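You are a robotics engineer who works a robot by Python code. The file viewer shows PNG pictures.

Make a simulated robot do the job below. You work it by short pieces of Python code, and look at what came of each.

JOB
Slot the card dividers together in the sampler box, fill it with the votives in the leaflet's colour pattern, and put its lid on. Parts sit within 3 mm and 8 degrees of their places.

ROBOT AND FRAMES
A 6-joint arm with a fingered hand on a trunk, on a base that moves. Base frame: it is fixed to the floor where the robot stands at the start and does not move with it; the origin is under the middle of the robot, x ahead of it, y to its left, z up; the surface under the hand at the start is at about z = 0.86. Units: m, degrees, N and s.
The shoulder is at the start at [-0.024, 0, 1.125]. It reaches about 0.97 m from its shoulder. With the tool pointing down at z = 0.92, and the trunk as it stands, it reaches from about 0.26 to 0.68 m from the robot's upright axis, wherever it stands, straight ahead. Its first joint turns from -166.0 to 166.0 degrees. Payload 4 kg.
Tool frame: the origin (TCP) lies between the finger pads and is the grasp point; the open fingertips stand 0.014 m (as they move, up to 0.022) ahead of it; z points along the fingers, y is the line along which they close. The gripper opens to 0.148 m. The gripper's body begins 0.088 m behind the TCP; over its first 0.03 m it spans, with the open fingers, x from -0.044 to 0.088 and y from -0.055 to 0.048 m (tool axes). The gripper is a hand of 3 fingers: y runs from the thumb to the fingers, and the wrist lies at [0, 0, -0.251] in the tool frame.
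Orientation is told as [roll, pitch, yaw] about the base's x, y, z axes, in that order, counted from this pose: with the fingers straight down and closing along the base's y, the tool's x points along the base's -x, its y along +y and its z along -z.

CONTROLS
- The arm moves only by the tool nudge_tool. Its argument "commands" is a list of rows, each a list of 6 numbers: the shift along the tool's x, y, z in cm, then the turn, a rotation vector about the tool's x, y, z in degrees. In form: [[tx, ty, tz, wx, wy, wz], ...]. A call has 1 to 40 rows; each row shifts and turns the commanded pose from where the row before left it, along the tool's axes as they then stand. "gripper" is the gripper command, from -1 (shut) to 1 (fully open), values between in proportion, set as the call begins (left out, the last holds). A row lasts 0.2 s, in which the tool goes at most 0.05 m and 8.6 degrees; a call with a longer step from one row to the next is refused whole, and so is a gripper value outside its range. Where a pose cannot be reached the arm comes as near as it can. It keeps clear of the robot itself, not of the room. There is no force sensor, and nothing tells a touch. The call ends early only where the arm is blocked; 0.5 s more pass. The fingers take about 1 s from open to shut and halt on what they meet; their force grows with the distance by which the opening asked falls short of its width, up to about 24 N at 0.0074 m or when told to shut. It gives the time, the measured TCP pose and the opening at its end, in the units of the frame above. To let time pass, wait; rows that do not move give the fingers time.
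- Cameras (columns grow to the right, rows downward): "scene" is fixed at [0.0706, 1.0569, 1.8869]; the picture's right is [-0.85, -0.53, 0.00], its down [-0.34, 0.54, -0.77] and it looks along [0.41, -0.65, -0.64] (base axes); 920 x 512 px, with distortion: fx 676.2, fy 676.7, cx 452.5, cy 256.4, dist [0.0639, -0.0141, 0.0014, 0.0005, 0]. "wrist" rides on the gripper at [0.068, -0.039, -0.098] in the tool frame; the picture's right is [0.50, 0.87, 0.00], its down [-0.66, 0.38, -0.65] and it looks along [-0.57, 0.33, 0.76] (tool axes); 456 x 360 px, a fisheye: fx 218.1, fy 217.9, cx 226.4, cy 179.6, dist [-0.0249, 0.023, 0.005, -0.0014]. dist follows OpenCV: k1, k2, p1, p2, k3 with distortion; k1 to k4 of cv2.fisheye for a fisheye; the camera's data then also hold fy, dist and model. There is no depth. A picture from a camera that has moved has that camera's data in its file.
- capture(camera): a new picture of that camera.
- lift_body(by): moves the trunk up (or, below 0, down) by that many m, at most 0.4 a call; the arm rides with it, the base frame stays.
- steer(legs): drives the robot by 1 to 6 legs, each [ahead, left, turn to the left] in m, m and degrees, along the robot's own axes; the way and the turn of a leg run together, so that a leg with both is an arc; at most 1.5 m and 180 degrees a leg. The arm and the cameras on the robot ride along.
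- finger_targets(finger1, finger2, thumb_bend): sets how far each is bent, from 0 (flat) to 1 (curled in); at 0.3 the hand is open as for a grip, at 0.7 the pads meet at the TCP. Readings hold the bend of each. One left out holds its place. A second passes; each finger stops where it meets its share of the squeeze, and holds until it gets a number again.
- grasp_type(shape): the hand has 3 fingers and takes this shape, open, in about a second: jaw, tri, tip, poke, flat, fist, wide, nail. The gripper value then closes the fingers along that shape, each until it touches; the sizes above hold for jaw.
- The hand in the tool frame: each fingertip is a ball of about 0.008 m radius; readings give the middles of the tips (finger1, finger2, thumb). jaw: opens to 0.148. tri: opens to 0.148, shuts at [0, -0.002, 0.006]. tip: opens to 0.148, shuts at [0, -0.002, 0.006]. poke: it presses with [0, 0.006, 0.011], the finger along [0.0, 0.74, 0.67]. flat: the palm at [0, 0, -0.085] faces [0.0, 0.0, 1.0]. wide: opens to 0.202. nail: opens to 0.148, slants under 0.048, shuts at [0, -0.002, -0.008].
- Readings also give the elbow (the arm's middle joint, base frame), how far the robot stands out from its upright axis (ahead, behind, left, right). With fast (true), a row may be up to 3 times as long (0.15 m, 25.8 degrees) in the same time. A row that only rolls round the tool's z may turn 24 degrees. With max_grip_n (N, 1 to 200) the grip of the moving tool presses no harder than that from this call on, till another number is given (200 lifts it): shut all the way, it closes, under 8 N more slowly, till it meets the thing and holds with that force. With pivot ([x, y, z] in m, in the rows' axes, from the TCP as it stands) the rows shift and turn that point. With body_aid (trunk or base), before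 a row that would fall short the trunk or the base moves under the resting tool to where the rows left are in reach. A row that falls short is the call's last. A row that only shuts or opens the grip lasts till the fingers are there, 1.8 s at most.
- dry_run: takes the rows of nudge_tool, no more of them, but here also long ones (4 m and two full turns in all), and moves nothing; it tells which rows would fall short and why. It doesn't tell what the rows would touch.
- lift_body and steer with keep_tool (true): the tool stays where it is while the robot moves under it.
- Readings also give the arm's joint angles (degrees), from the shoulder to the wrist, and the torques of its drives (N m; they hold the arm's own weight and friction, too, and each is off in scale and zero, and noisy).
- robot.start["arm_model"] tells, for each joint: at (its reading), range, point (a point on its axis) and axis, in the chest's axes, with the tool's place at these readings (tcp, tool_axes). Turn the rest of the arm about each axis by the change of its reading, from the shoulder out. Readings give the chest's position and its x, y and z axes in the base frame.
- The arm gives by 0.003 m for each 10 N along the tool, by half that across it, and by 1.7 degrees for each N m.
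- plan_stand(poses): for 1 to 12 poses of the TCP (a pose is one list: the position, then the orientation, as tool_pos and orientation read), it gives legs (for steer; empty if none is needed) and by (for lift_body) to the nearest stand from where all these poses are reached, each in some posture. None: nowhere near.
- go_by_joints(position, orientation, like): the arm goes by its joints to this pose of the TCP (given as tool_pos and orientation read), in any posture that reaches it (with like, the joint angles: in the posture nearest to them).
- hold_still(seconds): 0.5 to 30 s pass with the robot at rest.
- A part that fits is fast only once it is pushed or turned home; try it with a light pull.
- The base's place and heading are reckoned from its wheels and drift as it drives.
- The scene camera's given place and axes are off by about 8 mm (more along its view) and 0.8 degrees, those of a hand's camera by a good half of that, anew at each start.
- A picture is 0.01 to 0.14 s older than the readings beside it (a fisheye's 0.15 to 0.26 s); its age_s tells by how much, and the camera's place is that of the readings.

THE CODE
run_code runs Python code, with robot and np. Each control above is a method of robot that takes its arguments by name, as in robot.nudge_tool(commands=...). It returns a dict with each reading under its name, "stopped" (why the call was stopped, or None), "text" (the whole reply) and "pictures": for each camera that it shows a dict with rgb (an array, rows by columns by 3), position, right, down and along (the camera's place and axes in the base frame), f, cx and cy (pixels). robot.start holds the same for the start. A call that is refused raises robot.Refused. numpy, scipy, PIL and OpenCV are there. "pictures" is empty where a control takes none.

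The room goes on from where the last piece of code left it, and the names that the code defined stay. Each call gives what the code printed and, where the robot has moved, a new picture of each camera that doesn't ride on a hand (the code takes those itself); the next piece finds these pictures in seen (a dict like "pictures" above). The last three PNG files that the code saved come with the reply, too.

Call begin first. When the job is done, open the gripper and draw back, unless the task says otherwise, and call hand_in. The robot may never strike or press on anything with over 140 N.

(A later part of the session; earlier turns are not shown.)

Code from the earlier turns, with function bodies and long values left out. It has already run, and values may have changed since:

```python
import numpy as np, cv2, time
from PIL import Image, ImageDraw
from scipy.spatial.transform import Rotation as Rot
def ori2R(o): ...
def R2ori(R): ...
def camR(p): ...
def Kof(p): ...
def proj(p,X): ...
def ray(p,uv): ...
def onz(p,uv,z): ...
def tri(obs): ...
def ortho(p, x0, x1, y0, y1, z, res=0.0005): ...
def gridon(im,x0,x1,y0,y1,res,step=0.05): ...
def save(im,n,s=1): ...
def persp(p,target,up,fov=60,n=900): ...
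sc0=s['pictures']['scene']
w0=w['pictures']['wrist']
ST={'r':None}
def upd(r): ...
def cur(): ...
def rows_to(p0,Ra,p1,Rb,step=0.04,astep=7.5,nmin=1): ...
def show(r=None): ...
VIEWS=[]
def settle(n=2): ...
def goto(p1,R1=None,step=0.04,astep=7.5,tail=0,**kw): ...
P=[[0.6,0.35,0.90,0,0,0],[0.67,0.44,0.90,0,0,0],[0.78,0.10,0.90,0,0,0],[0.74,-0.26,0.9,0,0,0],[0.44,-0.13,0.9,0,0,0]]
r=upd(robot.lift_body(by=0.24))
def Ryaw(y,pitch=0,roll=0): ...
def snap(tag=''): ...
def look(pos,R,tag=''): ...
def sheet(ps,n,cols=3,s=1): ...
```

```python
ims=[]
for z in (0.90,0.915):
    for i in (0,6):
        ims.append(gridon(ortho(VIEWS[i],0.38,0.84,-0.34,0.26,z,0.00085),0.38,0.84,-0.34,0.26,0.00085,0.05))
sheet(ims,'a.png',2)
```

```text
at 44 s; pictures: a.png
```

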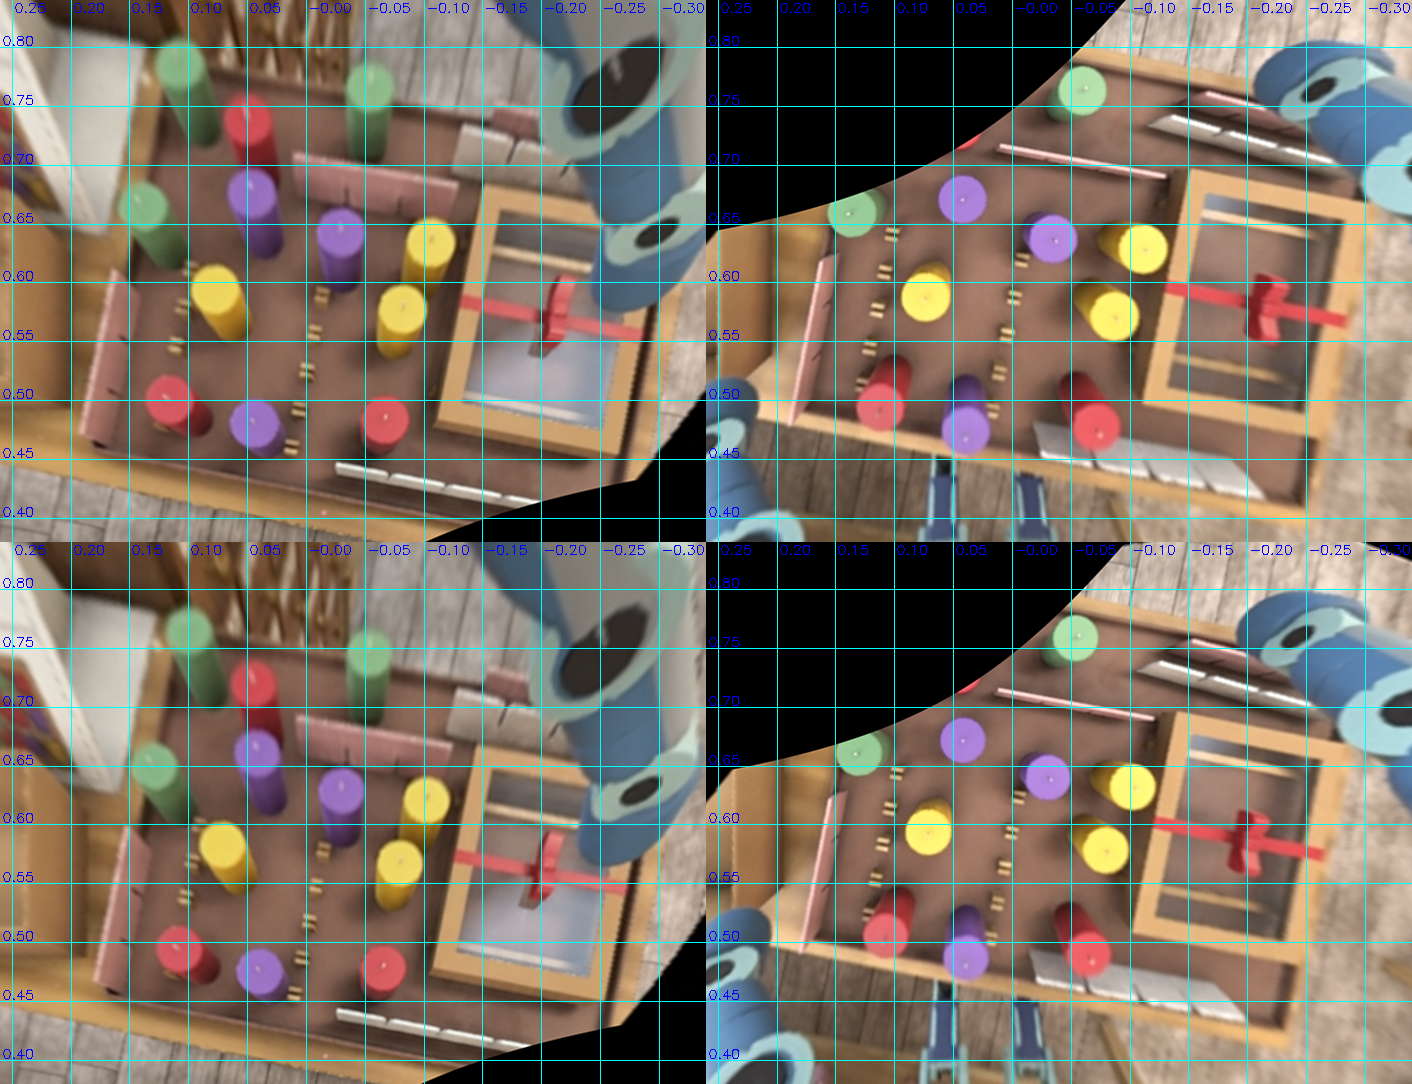

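```python
lib3 = r'''
from scipy.optimize import least_squares
from scipy.ndimage import map_coordinates, gaussian_filter
HE=np.zeros(6)   # camera correction: shift (m, cam axes), rotvec (rad, cam axes)
def corr(p,he=None,dv=None):
    he=HE if he is None else he
    R=camR(p); pos=p['position']+R@he[:3]; R=R@Rot.from_rotvec(he[3:]).as_matrix()
    if dv is not None:
        Q=Rot.from_rotvec(dv[3:]).as_matrix(); pos=p['tp']+Q@(pos-p['tp'])+dv[:3]; R=Q@R
    q=dict(p); q['position']=pos; q['right'],q['down'],q['along']=R.T; return q
def fim(p):
    if 'fl' not in p: p['fl']=gaussian_filter(p['rgb'].astype(float),(0.5,0.5,0))
    return p['fl']
def samp(im,uv):
    return np.stack([map_coordinates(im[...,c],[uv[...,1],uv[...,0]],order=1,mode='nearest') for c in range(3)],-1)
def inimg(uv,m=3):
    return (uv[:,0]>m)&(uv[:,0]<455-m)&(uv[:,1]>m)&(uv[:,1]<305)&(np.hypot(uv[:,0]-226.4,uv[:,1]-179.6)<232)
def findedge(p,uv,n,w):
    im=fim(p); t=np.arange(-w,w+1e-6,0.25); P=uv[:,None,:]+t[None,:,None]*n[:,None,:]
    g=np.linalg.norm(samp(im,P+0.6*n[:,None,:])-samp(im,P-0.6*n[:,None,:]),axis=-1)
    g=gaussian_filter(g,(0,1.5)); k=g.argmax(1); ok=(k>0)&(k<len(t)-1); k=np.clip(k,1,len(t)-2); i=np.arange(len(uv))
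    a,b,c=g[i,k-1],g[i,k],g[i,k+1]; off=t[k]+0.25*0.5*(a-c)/np.minimum(a-2*b+c,-1e-6)
    return uv+off[:,None]*n, np.where(ok,b,0)
def circ(c,r,z,a): return np.c_[c[0]+r*np.cos(a),c[1]+r*np.sin(a),np.full(len(a),z)]
def hue_ok(rgb,col):
    r,g,b=rgb[...,0],rgb[...,1],rgb[...,2]
    if col=='R': return (r>1.6*g)&(r>1.5*b)&(r>150)
    if col=='G': return (g>1.08*r)&(g>1.08*b)&(g>110)
    if col=='Y': return (r>1.35*b)&(g>1.3*b)&(g>180)
    if col=='P': return (b>1.25*g)&(r>1.08*g)&(b>140)
def circ_obs(p,q,c,r,z,col,w):
    a=np.linspace(0,2*np.pi,32,endpoint=False); uv=proj(q,circ(c,r,z,a)); t=proj(q,circ(c,r,z,a+0.01))-uv; t/=np.linalg.norm(t,axis=1)[:,None]
    n=np.c_[t[:,1],-t[:,0]]; c0=proj(q,[[c[0],c[1],z]])[0]; n*=np.sign(((uv-c0)*n).sum(1))[:,None]
    e,g=findedge(p,uv,n,w); ok=inimg(e)&(g>14)&hue_ok(samp(fim(p),e-2*n),col)
    return a[ok],e[ok],n[ok]
def drawcurves(p,curves,s=3,col=(0,255,255),im=None):
    im=np.array(Image.fromarray(p['rgb']).resize((p['rgb'].shape[1]*s,p['rgb'].shape[0]*s),Image.BICUBIC)) if im is None else im
    for C in curves:
        uv=(proj(p,C)+0.5)*s-0.5
        cv2.polylines(im,[np.round(uv*16).astype(np.int32)],False,col,1,cv2.LINE_AA,4)
    return im
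def seg(a,b,n=12): return np.linspace(np.array(a,float),np.array(b,float),n)
'''
open('lib3.py','w').write(lib3); exec(lib3)
VC=['G','G','G','R','R','R','P','P','P','Y','Y','Y']
VX=np.array([[0.775,0.10],[0.76,-0.056],[0.66,0.135],[0.73,0.046],[0.497,0.112],[0.48,-0.068],[0.67,0.044],[0.638,-0.032],[0.477,0.040],[0.59,0.074],[0.572,-0.083],[0.63,-0.107]])
vz,vr=0.905,0.02
def calib(views,VX,vz,vr,he,ws=(4,3,2,1.5),sp=0.0007,sr=0.002,fixhe=False):
    nv=len(views); x=np.r_[he,VX.ravel(),vz,vr,np.zeros(6*nv)]; nx=VX.size
    for w in ws:
        obs=[]
        for i,p in enumerate(views):
            q=corr(p,x[:6],x[8+nx+6*i:14+nx+6*i]); o=[]
            for k in range(len(VX)):
                a,e,n=circ_obs(p,q,x[6+2*k:8+2*k],x[7+nx],x[6+nx],VC[k],w)
                if len(a)>8: o.append((np.full(len(a),k),a,e,n))
            obs.append([np.concatenate(z) for z in zip(*o)] if o else None)
        def f(x):
            out=[]; V=x[6:6+nx].reshape(-1,2)
            for i,p in enumerate(views):
                if obs[i] is None: continue
                k,a,e,n=obs[i]; q=corr(p,x[:6],x[8+nx+6*i:14+nx+6*i])
                X=np.c_[V[k,0]+x[7+nx]*np.cos(a),V[k,1]+x[7+nx]*np.sin(a),np.full(len(a),x[6+nx])]
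                d=((proj(q,X)-e)*n).sum(1); out.append(np.sign(d)*np.sqrt(np.log1p((d/0.5)**2)))
            dv=x[8+nx:].reshape(-1,6)
            return np.r_[np.concatenate(out),(dv[:,:3]/sp).ravel(),(dv[:,3:]/sr).ravel(),((x[:6]-he)*1e6 if fixhe else np.r_[x[:3]/0.005,x[3:6]/0.01])]
        R=least_squares(f,x,x_scale=0.001,max_nfev=12); x=R.x; print(w,len(R.fun),np.sqrt(np.mean(R.fun**2)),x[:3]*1000,np.degrees(x[3:6]),x[6+nx:8+nx])
    return x[:6],x[6:6+nx].reshape(-1,2),x[6+nx],x[7+nx],x[8+nx:].reshape(-1,6)
t=time.time()
he,VX1,vz,vr,DV=calib(VIEWS,VX,vz,vr,np.zeros(6),ws=(5,4,3,2,1.5)); print(time.time()-t)
print(VX1); print(np.c_[DV[:,:3]*1000,np.degrees(DV[:,3:])])
a=np.linspace(0,2*np.pi,40)
sheet([drawcurves(corr(VIEWS[i],he,DV[i]),[circ(c,vr,vz,a) for c in VX1],2) for i in (0,3,5,7)],'a.png',2)
```

```text
5 3164 0.5610232562169424 [-0.5853 -0.3609 -0.571 ] [-0.3962 -0.3235  0.1366] [0.9106 0.0196]
4 3237 0.48407954000590303 [-0.6089 -0.4661 -0.5205] [-0.3926 -0.3107  0.1335] [0.9104 0.0197]
3 3250 0.47312414418532134 [-0.6166 -0.458  -0.52  ] [-0.391  -0.3085  0.1309] [0.9105 0.0197]
2 3255 0.4567380799456007 [-0.6352 -0.468  -0.5401] [-0.3965 -0.3053  0.1315] [0.9105 0.0197]
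1.5 3250 0.44818486249519596 [-0.6297 -0.4919 -0.5656] [-0.4008 -0.3048  0.1249] [0.9105 0.0197]
16.15306854248047
[[ 0.7779  0.1019]
 [ 0.7577 -0.0556]
 [ 0.6595  0.1328]
 [ 0.7311  0.0456]
 [ 0.4996  0.1108]
 [ 0.4822 -0.0664]
 [ 0.6701  0.0425]
 [ 0.6369 -0.0313]
 [ 0.4798  0.0409]
 [ 0.5903  0.073 ]
 [ 0.5732 -0.0816]
 [ 0.6282 -0.1049]]
[[ 0.6683  0.6329  0.2388 -0.0083  0.0671  0.015 ]
 [ 0.5439 -0.3354  0.2756 -0.058  -0.0478 -0.0116]
 [-0.3076 -0.1473 -0.0852  0.0254  0.0593  0.1621]
 [-0.3633 -0.0543 -0.119  -0.0503  0.031   0.0463]
 [ 0.1686  0.1932 -0.1917 -0.0399  0.0582 -0.0591]
 [-0.3137 -0.3661  0.075  -0.1387 -0.0264 -0.0323]
 [-0.084  -0.1621  0.1977 -0.0481  0.0296 -0.0474]
 [ 0.3295 -0.6141  0.4672 -0.0748 -0.0469 -0.0809]
 [-0.6405  0.8528 -0.8577  0.0444  0.0485 -0.0046]]
at 44 s; pictures: a.png
```

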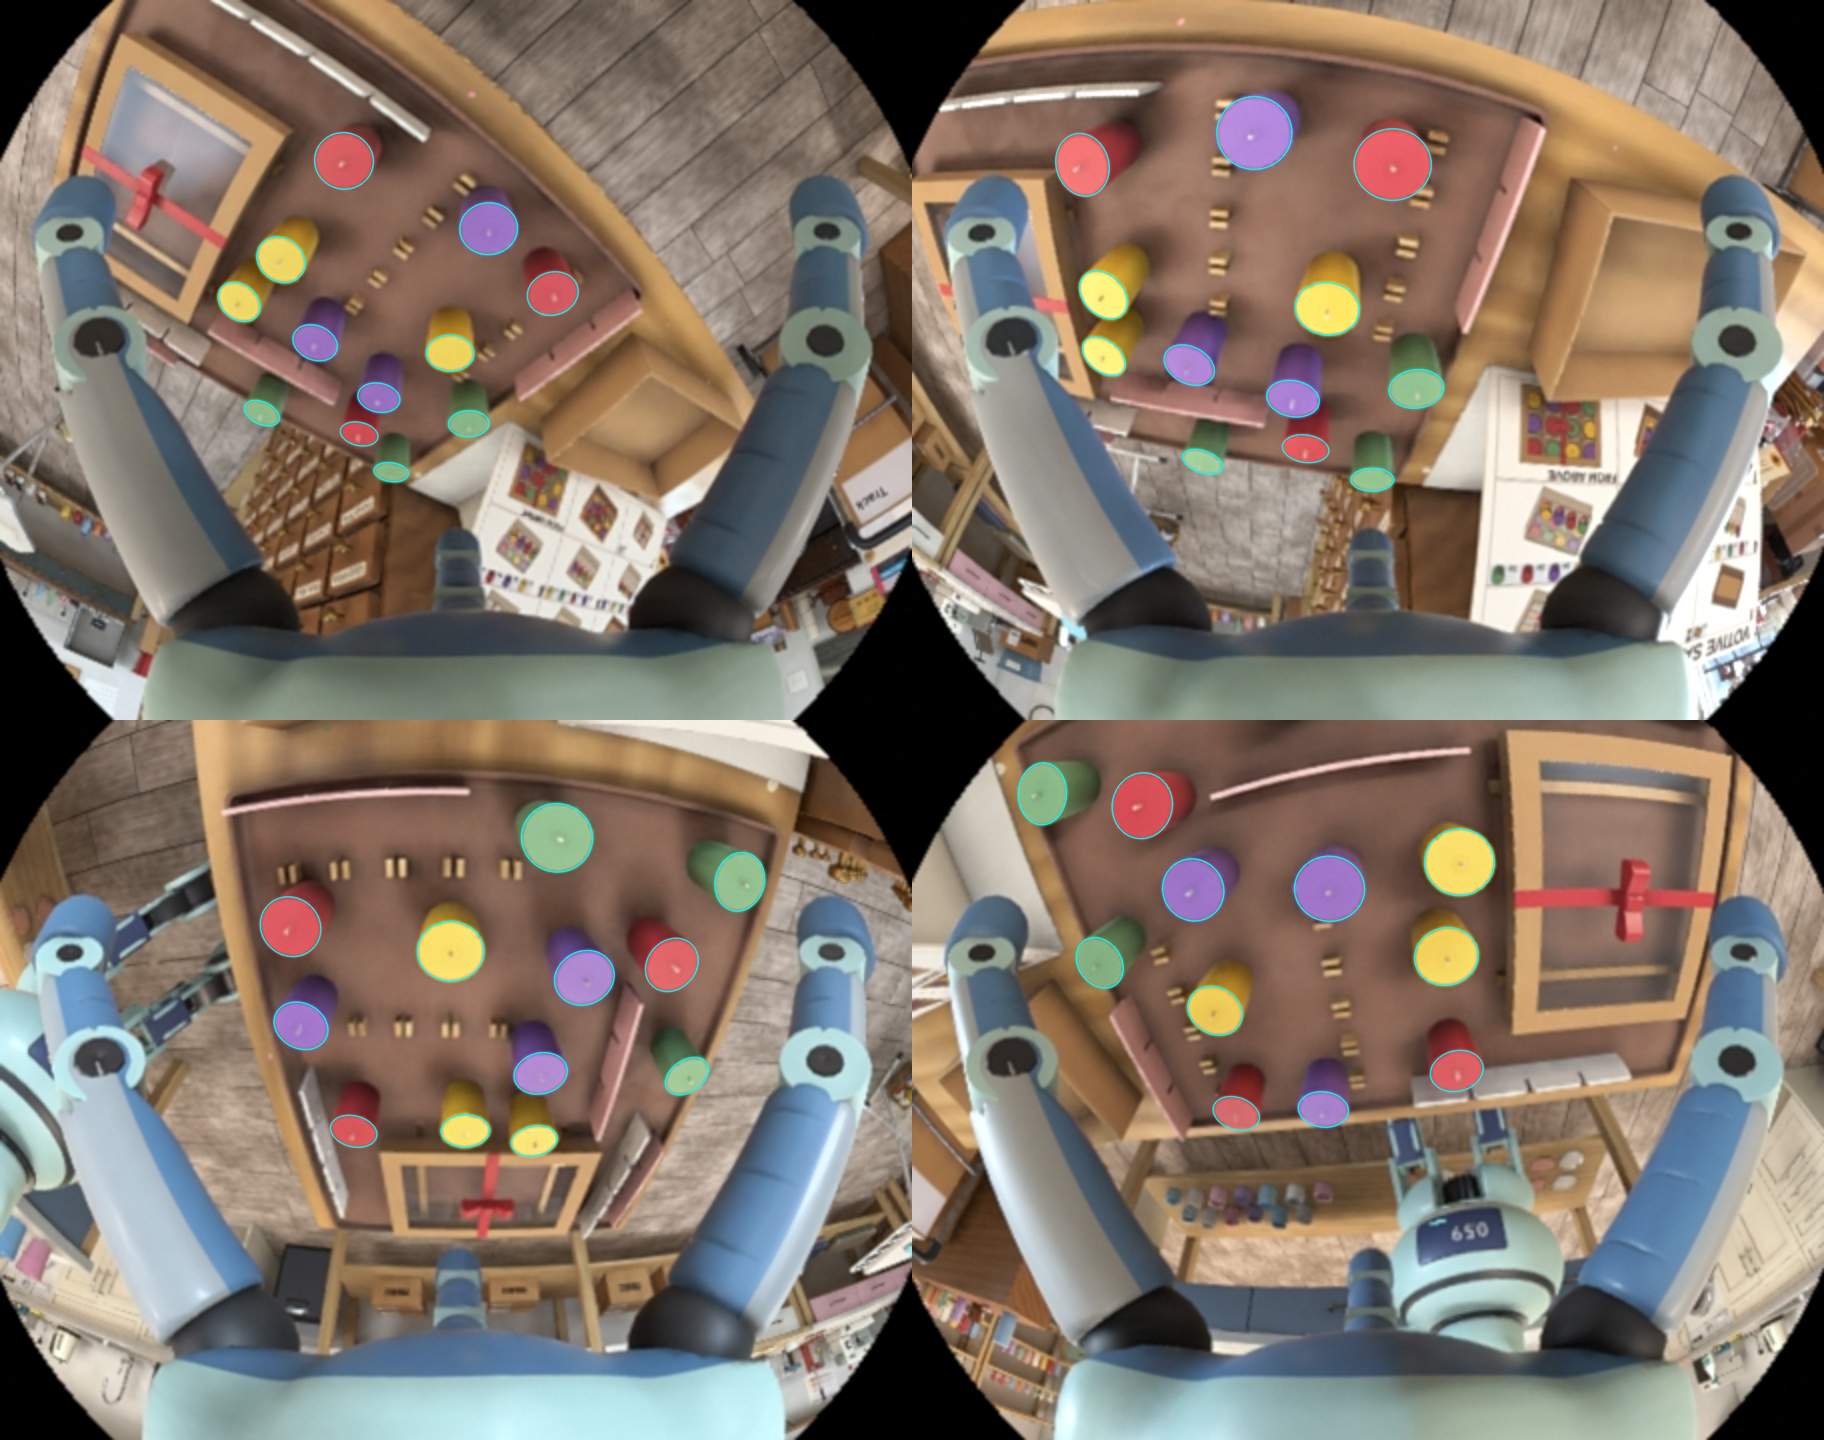

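```python
HE=he.copy()
for pos,o in [([0.58,0.0,1.05],[0,-25,-30]),([0.55,0.0,1.05],[0,25,-30]),([0.55,0.06,1.05],[25,0,-30]),([0.55,-0.02,1.05],[-25,0,-30]),([0.62,0.05,1.04],[0,-25,-200]),([0.56,0.05,1.04],[-25,0,-120])]:
    p0,Ra=cur(); d=robot.dry_run(commands=rows_to(p0,Ra,np.array(pos),ori2R(o)))
    if 'short' in d['text'] and 'no row' not in d['text'].lower(): print(d['text'])
    look(np.array(pos),ori2R(o),'A')
he,VX1,vz,vr,DV=calib(VIEWS,VX1,vz,vr,he,ws=(4,2,1.5)); HE=he.copy()
print(np.c_[DV[:,:3]*1000,np.degrees(DV[:,3:])])
ims=[gridon(ortho(corr(VIEWS[i]),0.3,0.6,-0.4,0.5,0.858,0.00065),0.3,0.6,-0.4,0.5,0.00065,0.05) for i in (0,3)]
sheet(ims,'a.png',1)
```

```text
9 A err mm [-0.3  1.  -1.7] deg [ 0.2 -0.   0.2] q [-6.2, 19.9, 0.0, 96.0, -24.6, 38.4, -37.1]
10 A err mm [-0.1 -0.5  2.1] deg [ 0.2  0.1 -0. ] q [4.7, 46.1, 0.0, 49.1, 11.2, 100.3, -65.1]
11 A err mm [-1.6 -0.2 -1.1] deg [-0.1  0.2 -0.2] q [3.6, 21.2, 0.0, 94.9, 30.5, 48.9, -82.1]
12 A err mm [ 2.9  1.3 -0.6] deg [-0.1 -0.2  0.1] q [-7.0, 38.5, 0.0, 64.1, -20.9, 85.7, -48.5]
would fall short: row 8, 9, 10, 11, 12, 13, 14, 15, 16, 17, 19 (row 8: joint 5 at its end (1 is at the shoulder); short by 0.005 m and 7.0 degrees; no clear posture reaches the last pose from here; it does with the base 0.1 m ahead and 0.0 to the left; it does with the tool turned by [11.0, -26.0, -9.0] degrees about the base axes; with body_aid the robot looks for a place from which the rows are in reach)
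fingertips at the last pose, as now bent (base frame): [[0.688, -0.034, 1.011], [0.524, 0.025, 1.093], [0.663, 0.154, 1.053]]
13 A err mm [-47.2 -47.5   6.3] deg [ 32.1  11.6 109.9] q [-6.8, 59.7, 0.0, 25.2, -17.7, 114.8, -5.4]
14 A err mm [-0.4 -0.6 -0.6] deg [-0.2  0.2 -0.1] q [0.3, 48.1, 0.0, 47.2, 12.1, 99.2, 29.5]
4 5149 0.47985826843333856 [-1.1201  0.7448 -2.2642] [-0.3972 -0.2215 -0.0012] [0.9123 0.0197]
2 5185 0.45148130305679873 [-1.1338  0.7248 -2.2301] [-0.3963 -0.2173 -0.0043] [0.9123 0.0197]
1.5 5172 0.4426544167813502 [-1.119   0.7046 -2.2408] [-0.399  -0.2197 -0.0062] [0.9123 0.0197]
[[ 0.585   0.7238  0.3992  0.0081  0.0839  0.0182]
 [ 0.9283 -0.3504  0.4157 -0.0395 -0.0453 -0.0091]
 [-0.4168 -0.1519  0.0149  0.0325  0.0849  0.1694]
 [-0.4564  0.3438 -0.0494 -0.0351  0.0411  0.0477]
 [ 0.2271  0.4564 -0.1178 -0.0386  0.0529 -0.0608]
 [-0.1274 -0.1785  0.1106 -0.1596 -0.0394 -0.0277]
 [ 0.141  -0.2781  0.264  -0.0625  0.0217 -0.0515]
 [ 0.448  -0.7305  0.5507 -0.0874 -0.0369 -0.072 ]
 [-0.1974  0.9075 -0.8     0.0215  0.0304 -0.0025]
 [-0.1569 -0.5436 -0.196  -0.114   0.02    0.025 ]
 [ 0.1881  0.3312 -0.1098 -0.021   0.0584 -0.0296]
 [ 0.4092 -0.8464 -0.0836 -0.0531  0.0023  0.0118]
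 [ 0.5443  0.5408 -0.3338  0.03    0.0291 -0.0623]
 [-1.2568  0.5077 -0.4431 -0.0367  0.0016 -0.0109]
 [-0.8569 -0.7313  0.3794 -0.0635  0.0167  0.0324]]
at 61 s; pictures: scene, a.png
```

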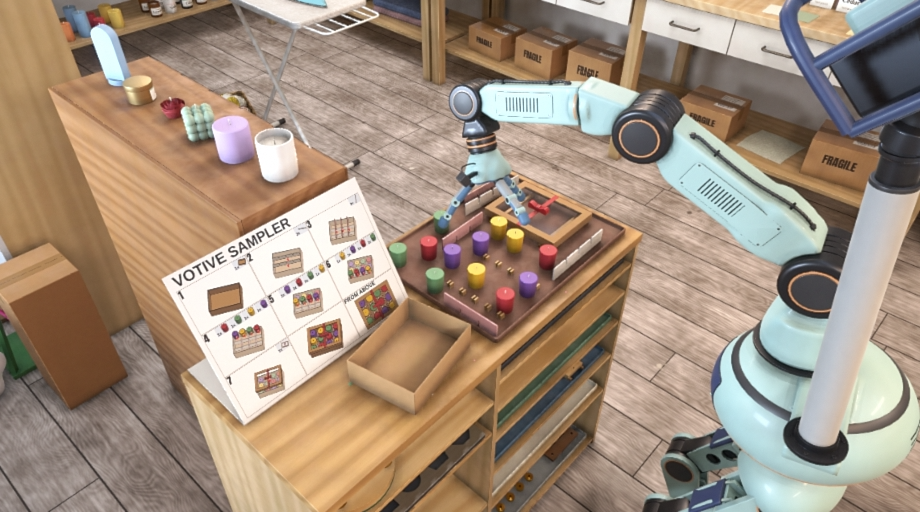

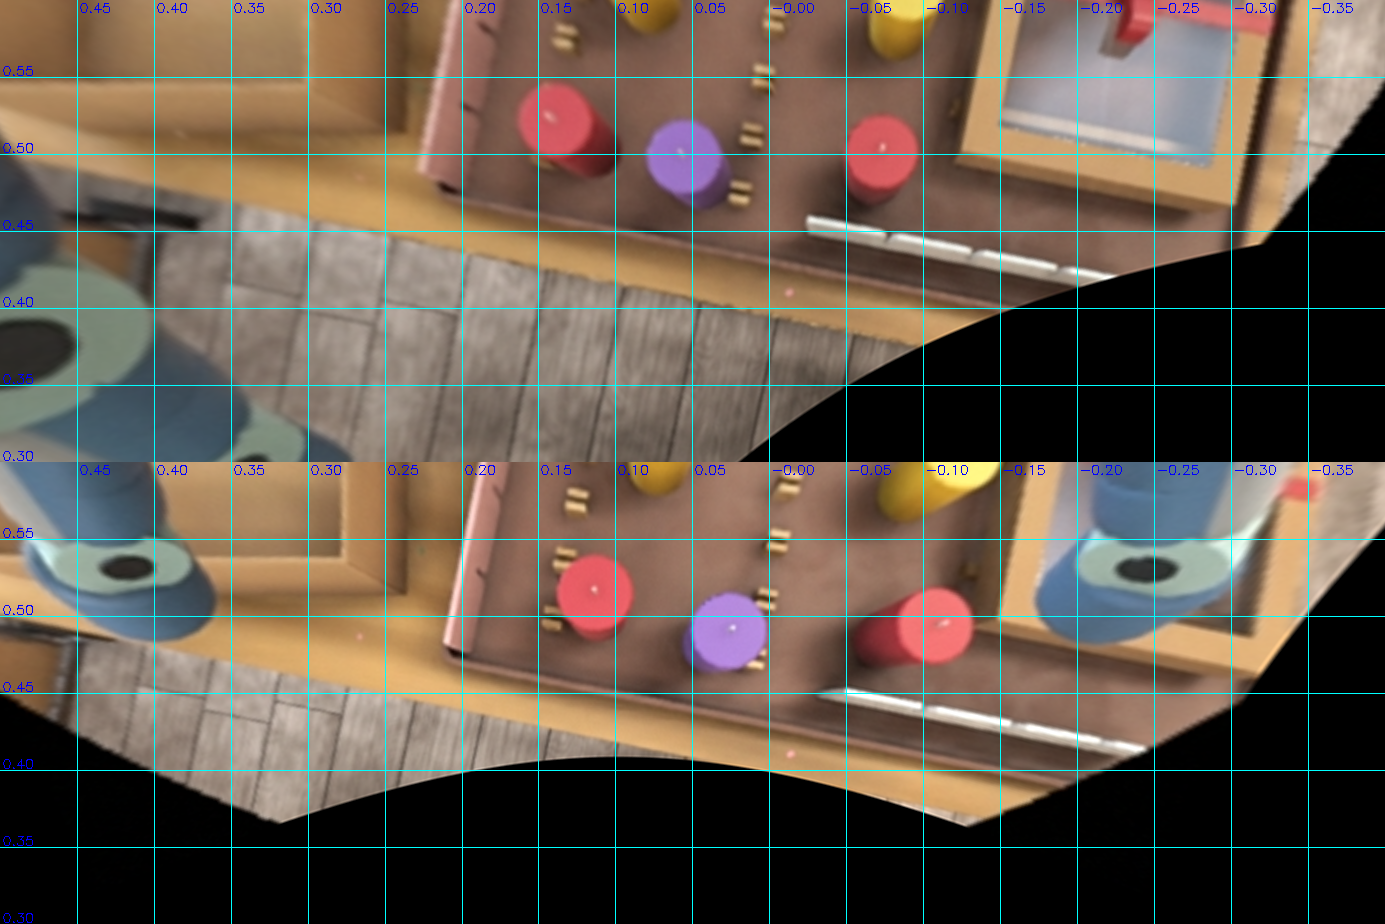

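```python
import pickle
def dry(rows):
    d=robot.dry_run(commands=rows); return ('would fall short' not in d['text']), d['text']
def goto(p1,R1=None,step=0.04,astep=7.5,tail=0,check=True,**kw):
    p0,Ra=cur(); R1=Ra if R1 is None else R1
    rows=rows_to(p0,Ra,np.array(p1,float),R1,step,astep)+[[0]*6]*tail
    for i in range(0,len(rows),40):
        if check:
            ok,t=dry(rows[i:i+40])
            if not ok: raise RuntimeError(t)
        r=upd(robot.nudge_tool(commands=rows[i:i+40],**kw))
        if r['stopped']: raise RuntimeError(r['stopped'])
    return r
goto([0.50,0.03,1.10],Ryaw(-100)); goto([0.42,0.0,1.15],Ryaw(-30))
r=upd(robot.steer(legs=[[0,0,-11.3]])); print(r['robot x, y, heading'])
r=upd(robot.steer(legs=[[0,0.28,0]])); print(r['robot x, y, heading'])
r=upd(robot.steer(legs=[[0.08,0,0]])); print(r['text'])
upd(robot.hold_still(seconds=0.6)); p=snap('B'); save(p['rgb'],'a.png',3)
```

```text
[-0.0002, -0.0008, -11.4]
[0.0613, 0.2778, -11.1]
clock: 70.0
tool_pos: [0.5499, 0.1806, 1.1469]
orientation: [0.0, 0.1, -41.7]
gripper_width: 0.1781
shape: fingers
bend: [0.03, 0.03, 0.01]
fingertips: [[0.0959, 0.0558, -0.0135], [-0.0956, 0.0557, -0.0134], [0.0005, -0.1111, -0.0136]]
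joint angles: [-0.2, 3.2, 0.0, 100.3, 0.0, 68.9, -59.5]
joint torques: [-0.25, -12.21, -1.36, -6.42, -0.13, 0.0, 0.11]
elbow: [0.2212, 0.2432, 1.4862]
trunk travel left (down, up): [-0.276, 0.041]
robot x, y, heading: [0.1371, 0.2588, -11.1]
stands out: [0.543, 0.277, 0.351, 0.26]
chest position: [0.0862, 0.2707, 1.1307]
chest axes: [[0.972, -0.1943, -0.1322], [0.196, 0.9806, 0.0], [0.1296, -0.0259, 0.9912]]
at 71 s; pictures: scene, a.png
```

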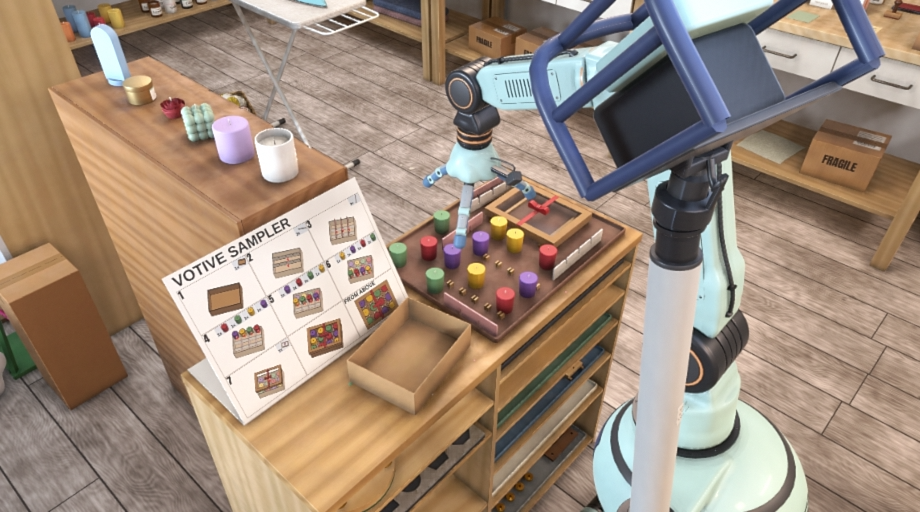

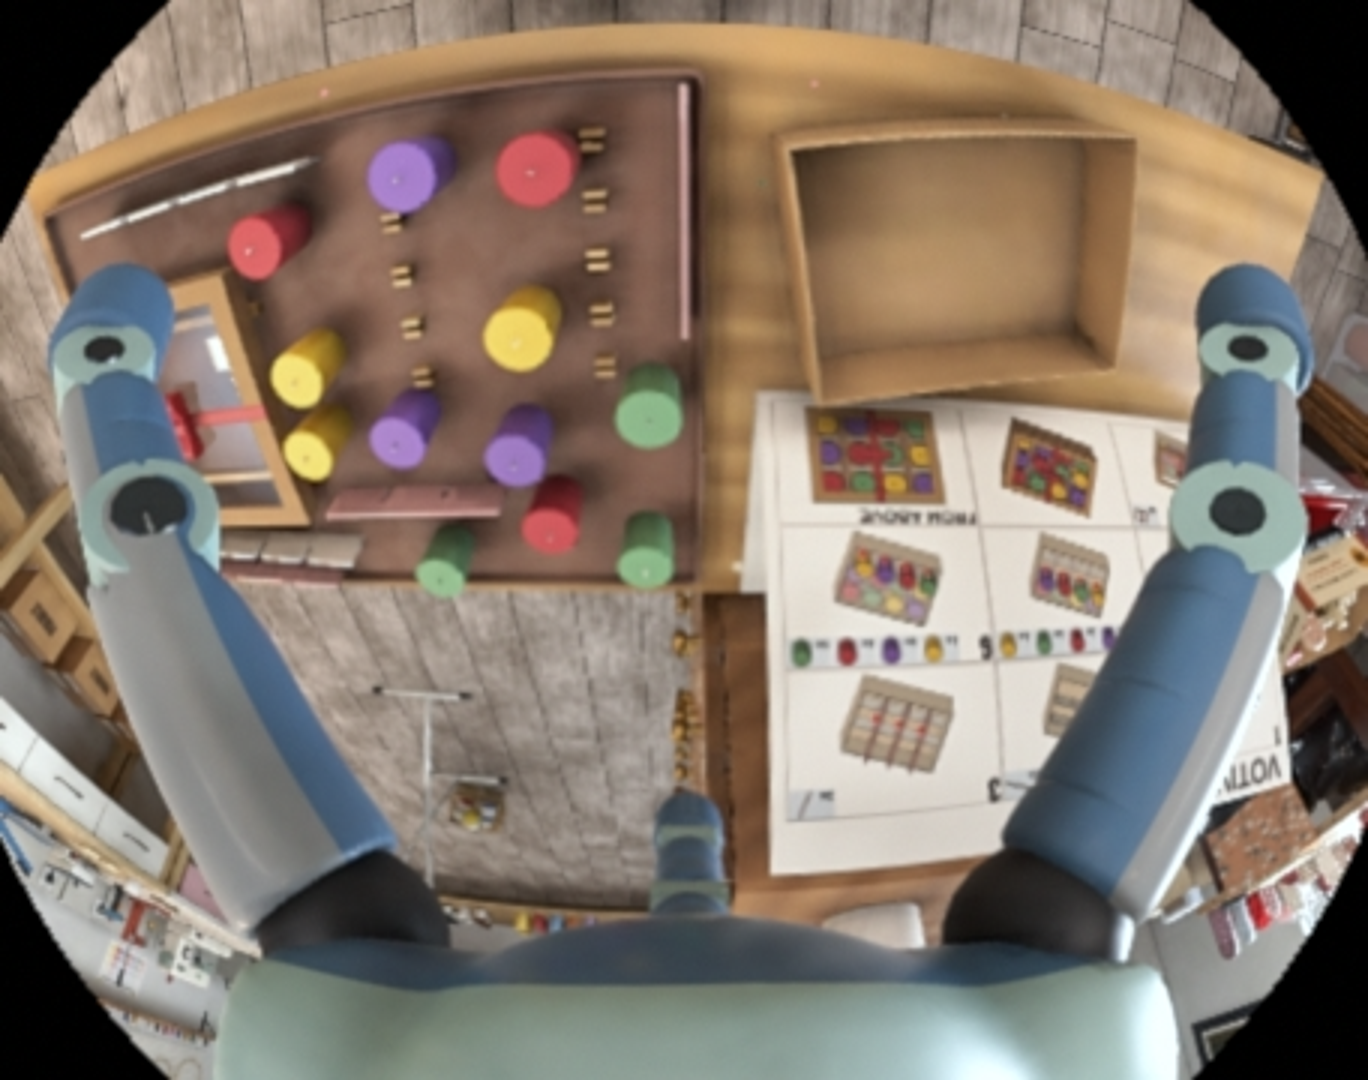

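```python
pB=corr(VIEWS[-1]); q0=corr(w0 | {'tp':np.zeros(3)})
print(tri([(pB,(757/3,392/3)),(corr(VIEWS[3]),((1488-912)/2,368/2))]))
print(tri([(pB,(772/3,873/3)),(sc0,(355,178))]))
print(tri([(pB,(757/3,392/3)),(sc0,(408,298))]))
p1=look(np.array([0.60,0.32,1.02]),Ryaw(-36),'B')
save(persp(corr(p1),[0.77,0.33,0.95],[0,0,1],90,1100),'a.png')
p2=look(np.array([0.61,0.46,1.02]),Ryaw(-41),'B')
save(persp(corr(p2),[0.79,0.46,0.97],[0,0,1],90,1100),'b.png')
sheet([p1,p2],'c.png',2,2)
```

```text
(array([0.6821, 0.201 , 0.8661]), [[-0.0, 0.1], [0.1, -0.1]])
(array([0.8629, 0.166 , 1.119 ]), [[-1.3, 2.8], [-0.1, 2.8]])
(array([0.6962, 0.2029, 0.8834]), [[2.8, 10.3], [7.7, 6.0]])
16 B err mm [ 2.5  2.  -0.3] deg [ 0.3 -0.1  0.1] q [-18.7, 18.0, 0.0, 102.0, -2.8, 52.8, -45.2]
17 B err mm [-4.2  0.3  1.3] deg [-0.3  0.1 -0.1] q [-34.4, 23.9, 0.0, 93.4, -5.4, 56.8, -23.0]
at 75 s; pictures: scene, a.png, b.png, c.png
```

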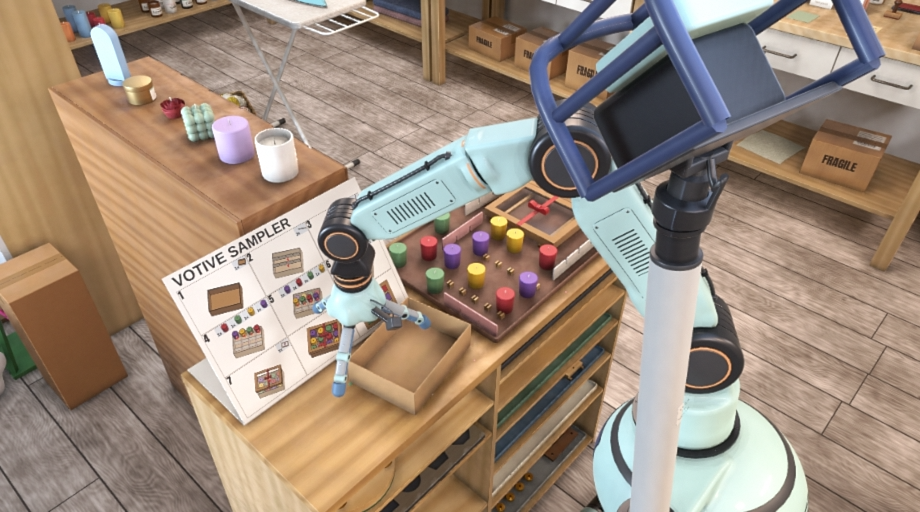

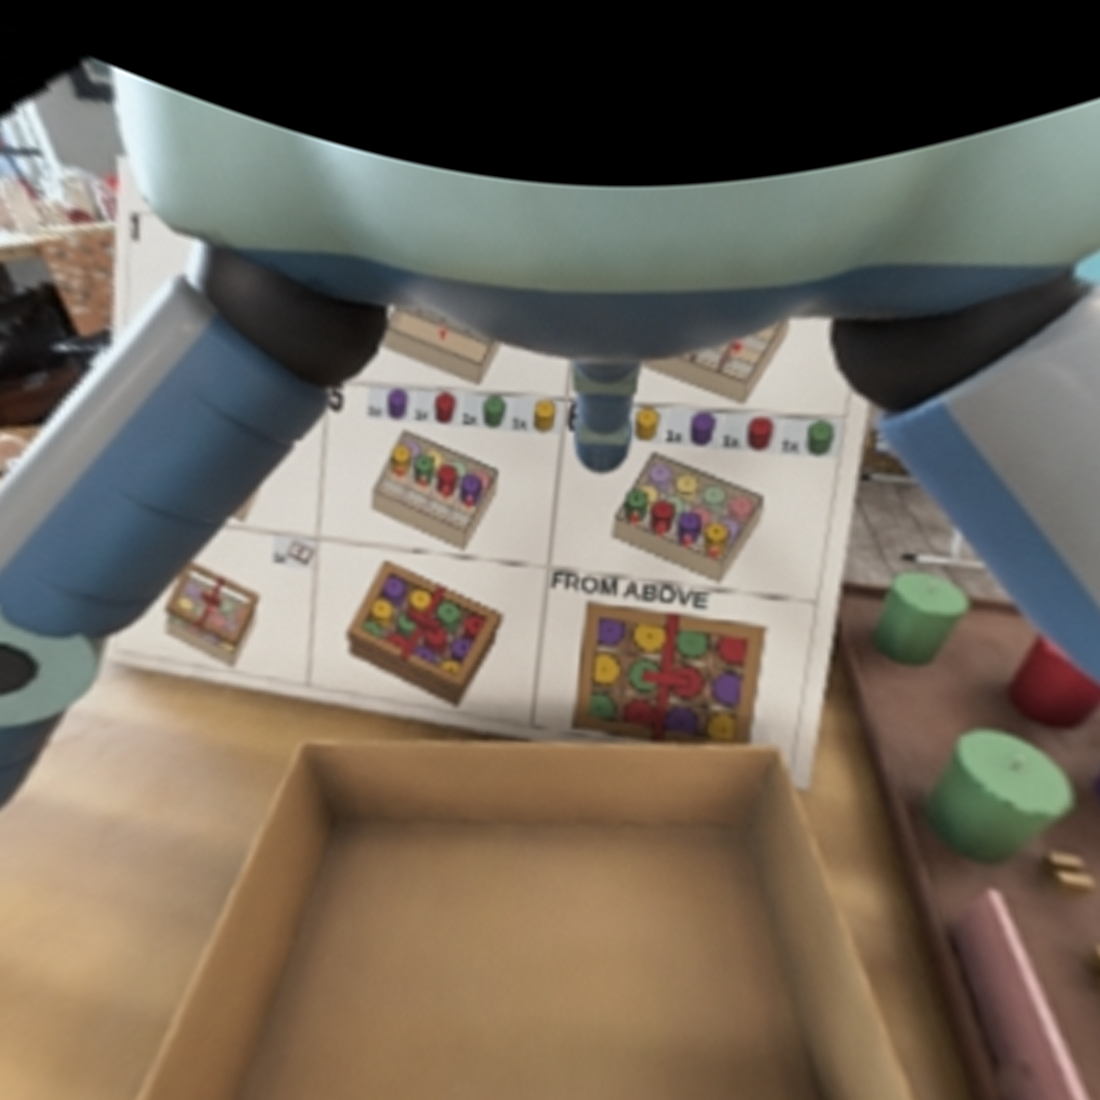

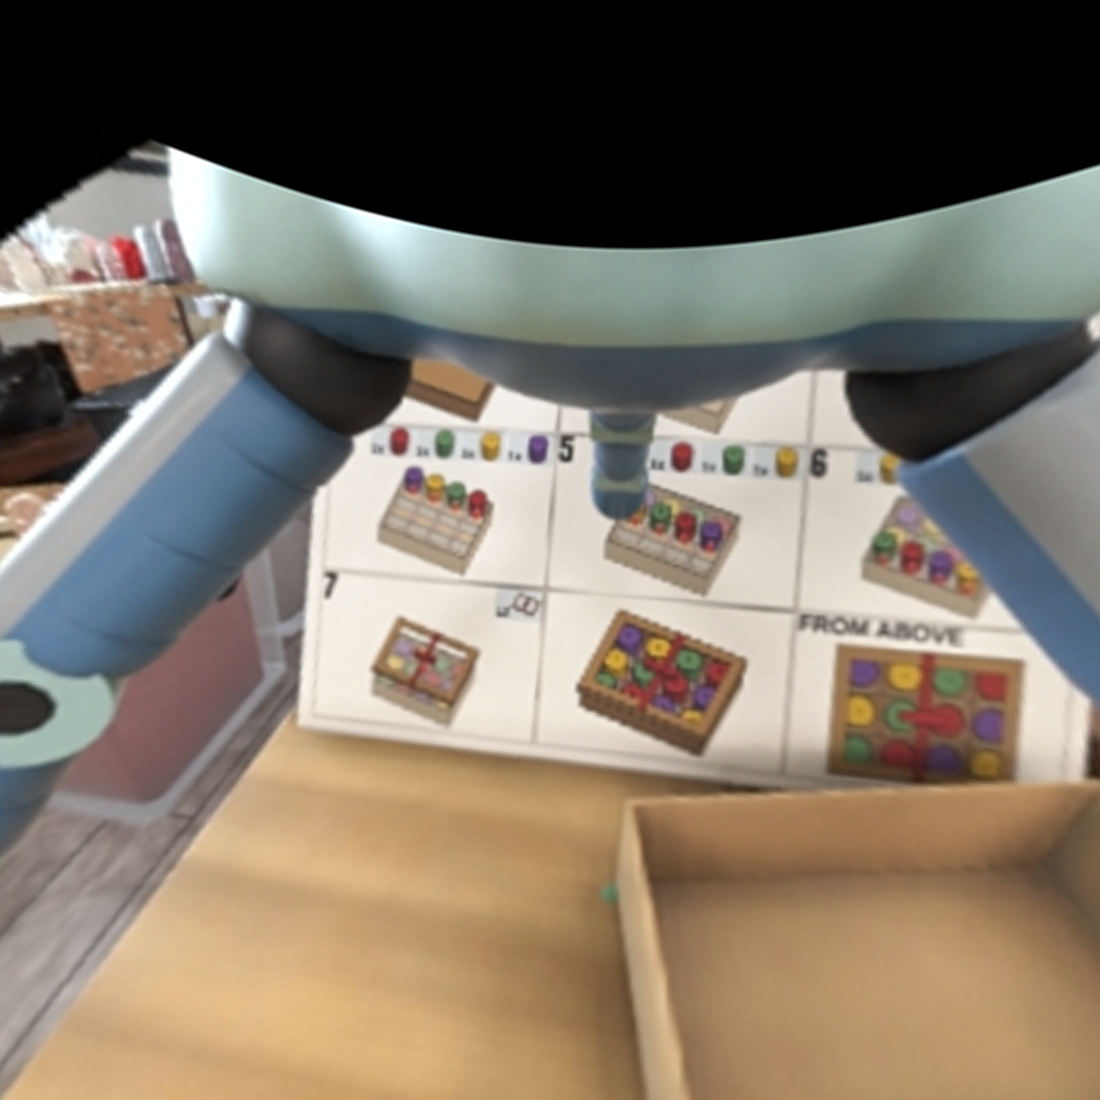

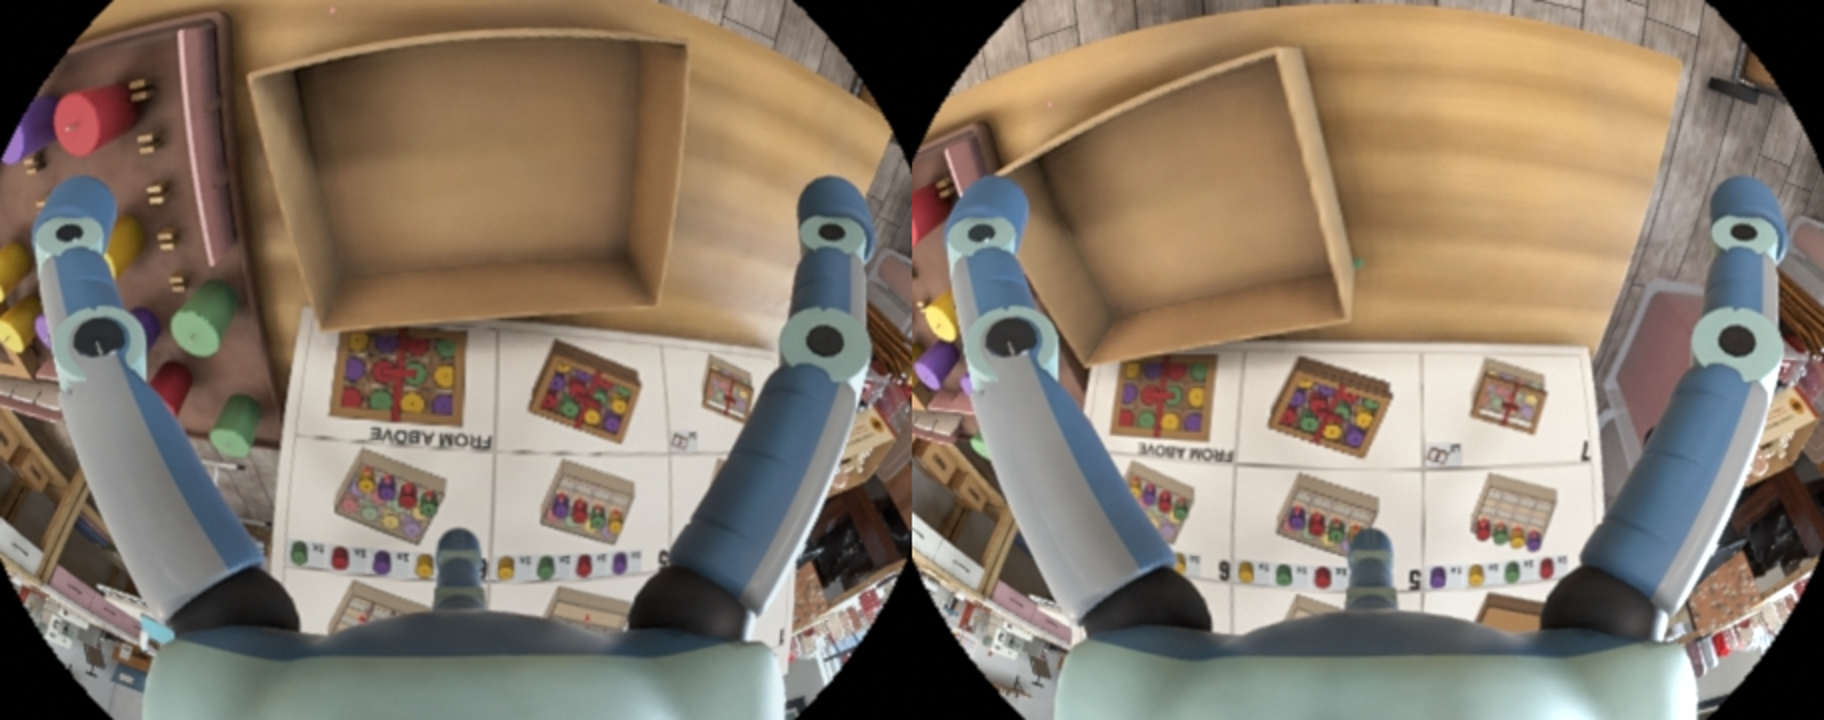

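```python
p3=look(np.array([0.66,0.40,1.13]),ori2R([0,0,-41]),'B')
save(persp(corr(p3),[0.82,0.38,1.03],[0,0,1],85,1200),'a.png')
p4=look(np.array([0.58,0.36,1.0]),ori2R([0,0,30]),'B')
p5=look(np.array([0.60,0.36,1.0]),ori2R([0,0,-80]),'B')
p6=look(np.array([0.59,0.38,1.0]),ori2R([0,0,-130]),'B')
p7=look(np.array([0.60,0.34,1.0]),ori2R([0,0,-200]),'B')
sheet([p4,p5,p6,p7],'c.png',2,2)
```

```text
18 B err mm [ 2.9 -3.4 -0.7] deg [-0.1  0.2 -0.1] q [-26.4, 23.3, 0.0, 74.5, -3.6, 75.5, -33.1]
19 B err mm [ 1.3 -0.6 -0.3] deg [ 0.2 -0.3  0.1] q [-23.7, 17.7, 0.0, 106.8, -3.9, 48.2, -105.4]
20 B err mm [-1.9  1.3 -1.8] deg [-0.2  0.3  0.3] q [-23.5, 20.4, 0.0, 102.4, -4.1, 50.5, 4.4]
21 B err mm [ 0.9 -0.3  1.3] deg [-0.  -0.4 -0. ] q [-25.9, 19.5, 0.0, 103.7, -4.5, 49.8, 57.3]
22 B err mm [ 0.3 -1.1 -0.6] deg [ 0.1 -0.  -0. ] q [-20.8, 19.7, 0.0, 103.3, -3.5, 49.9, 121.5]
at 89 s; pictures: scene, a.png, c.png
```

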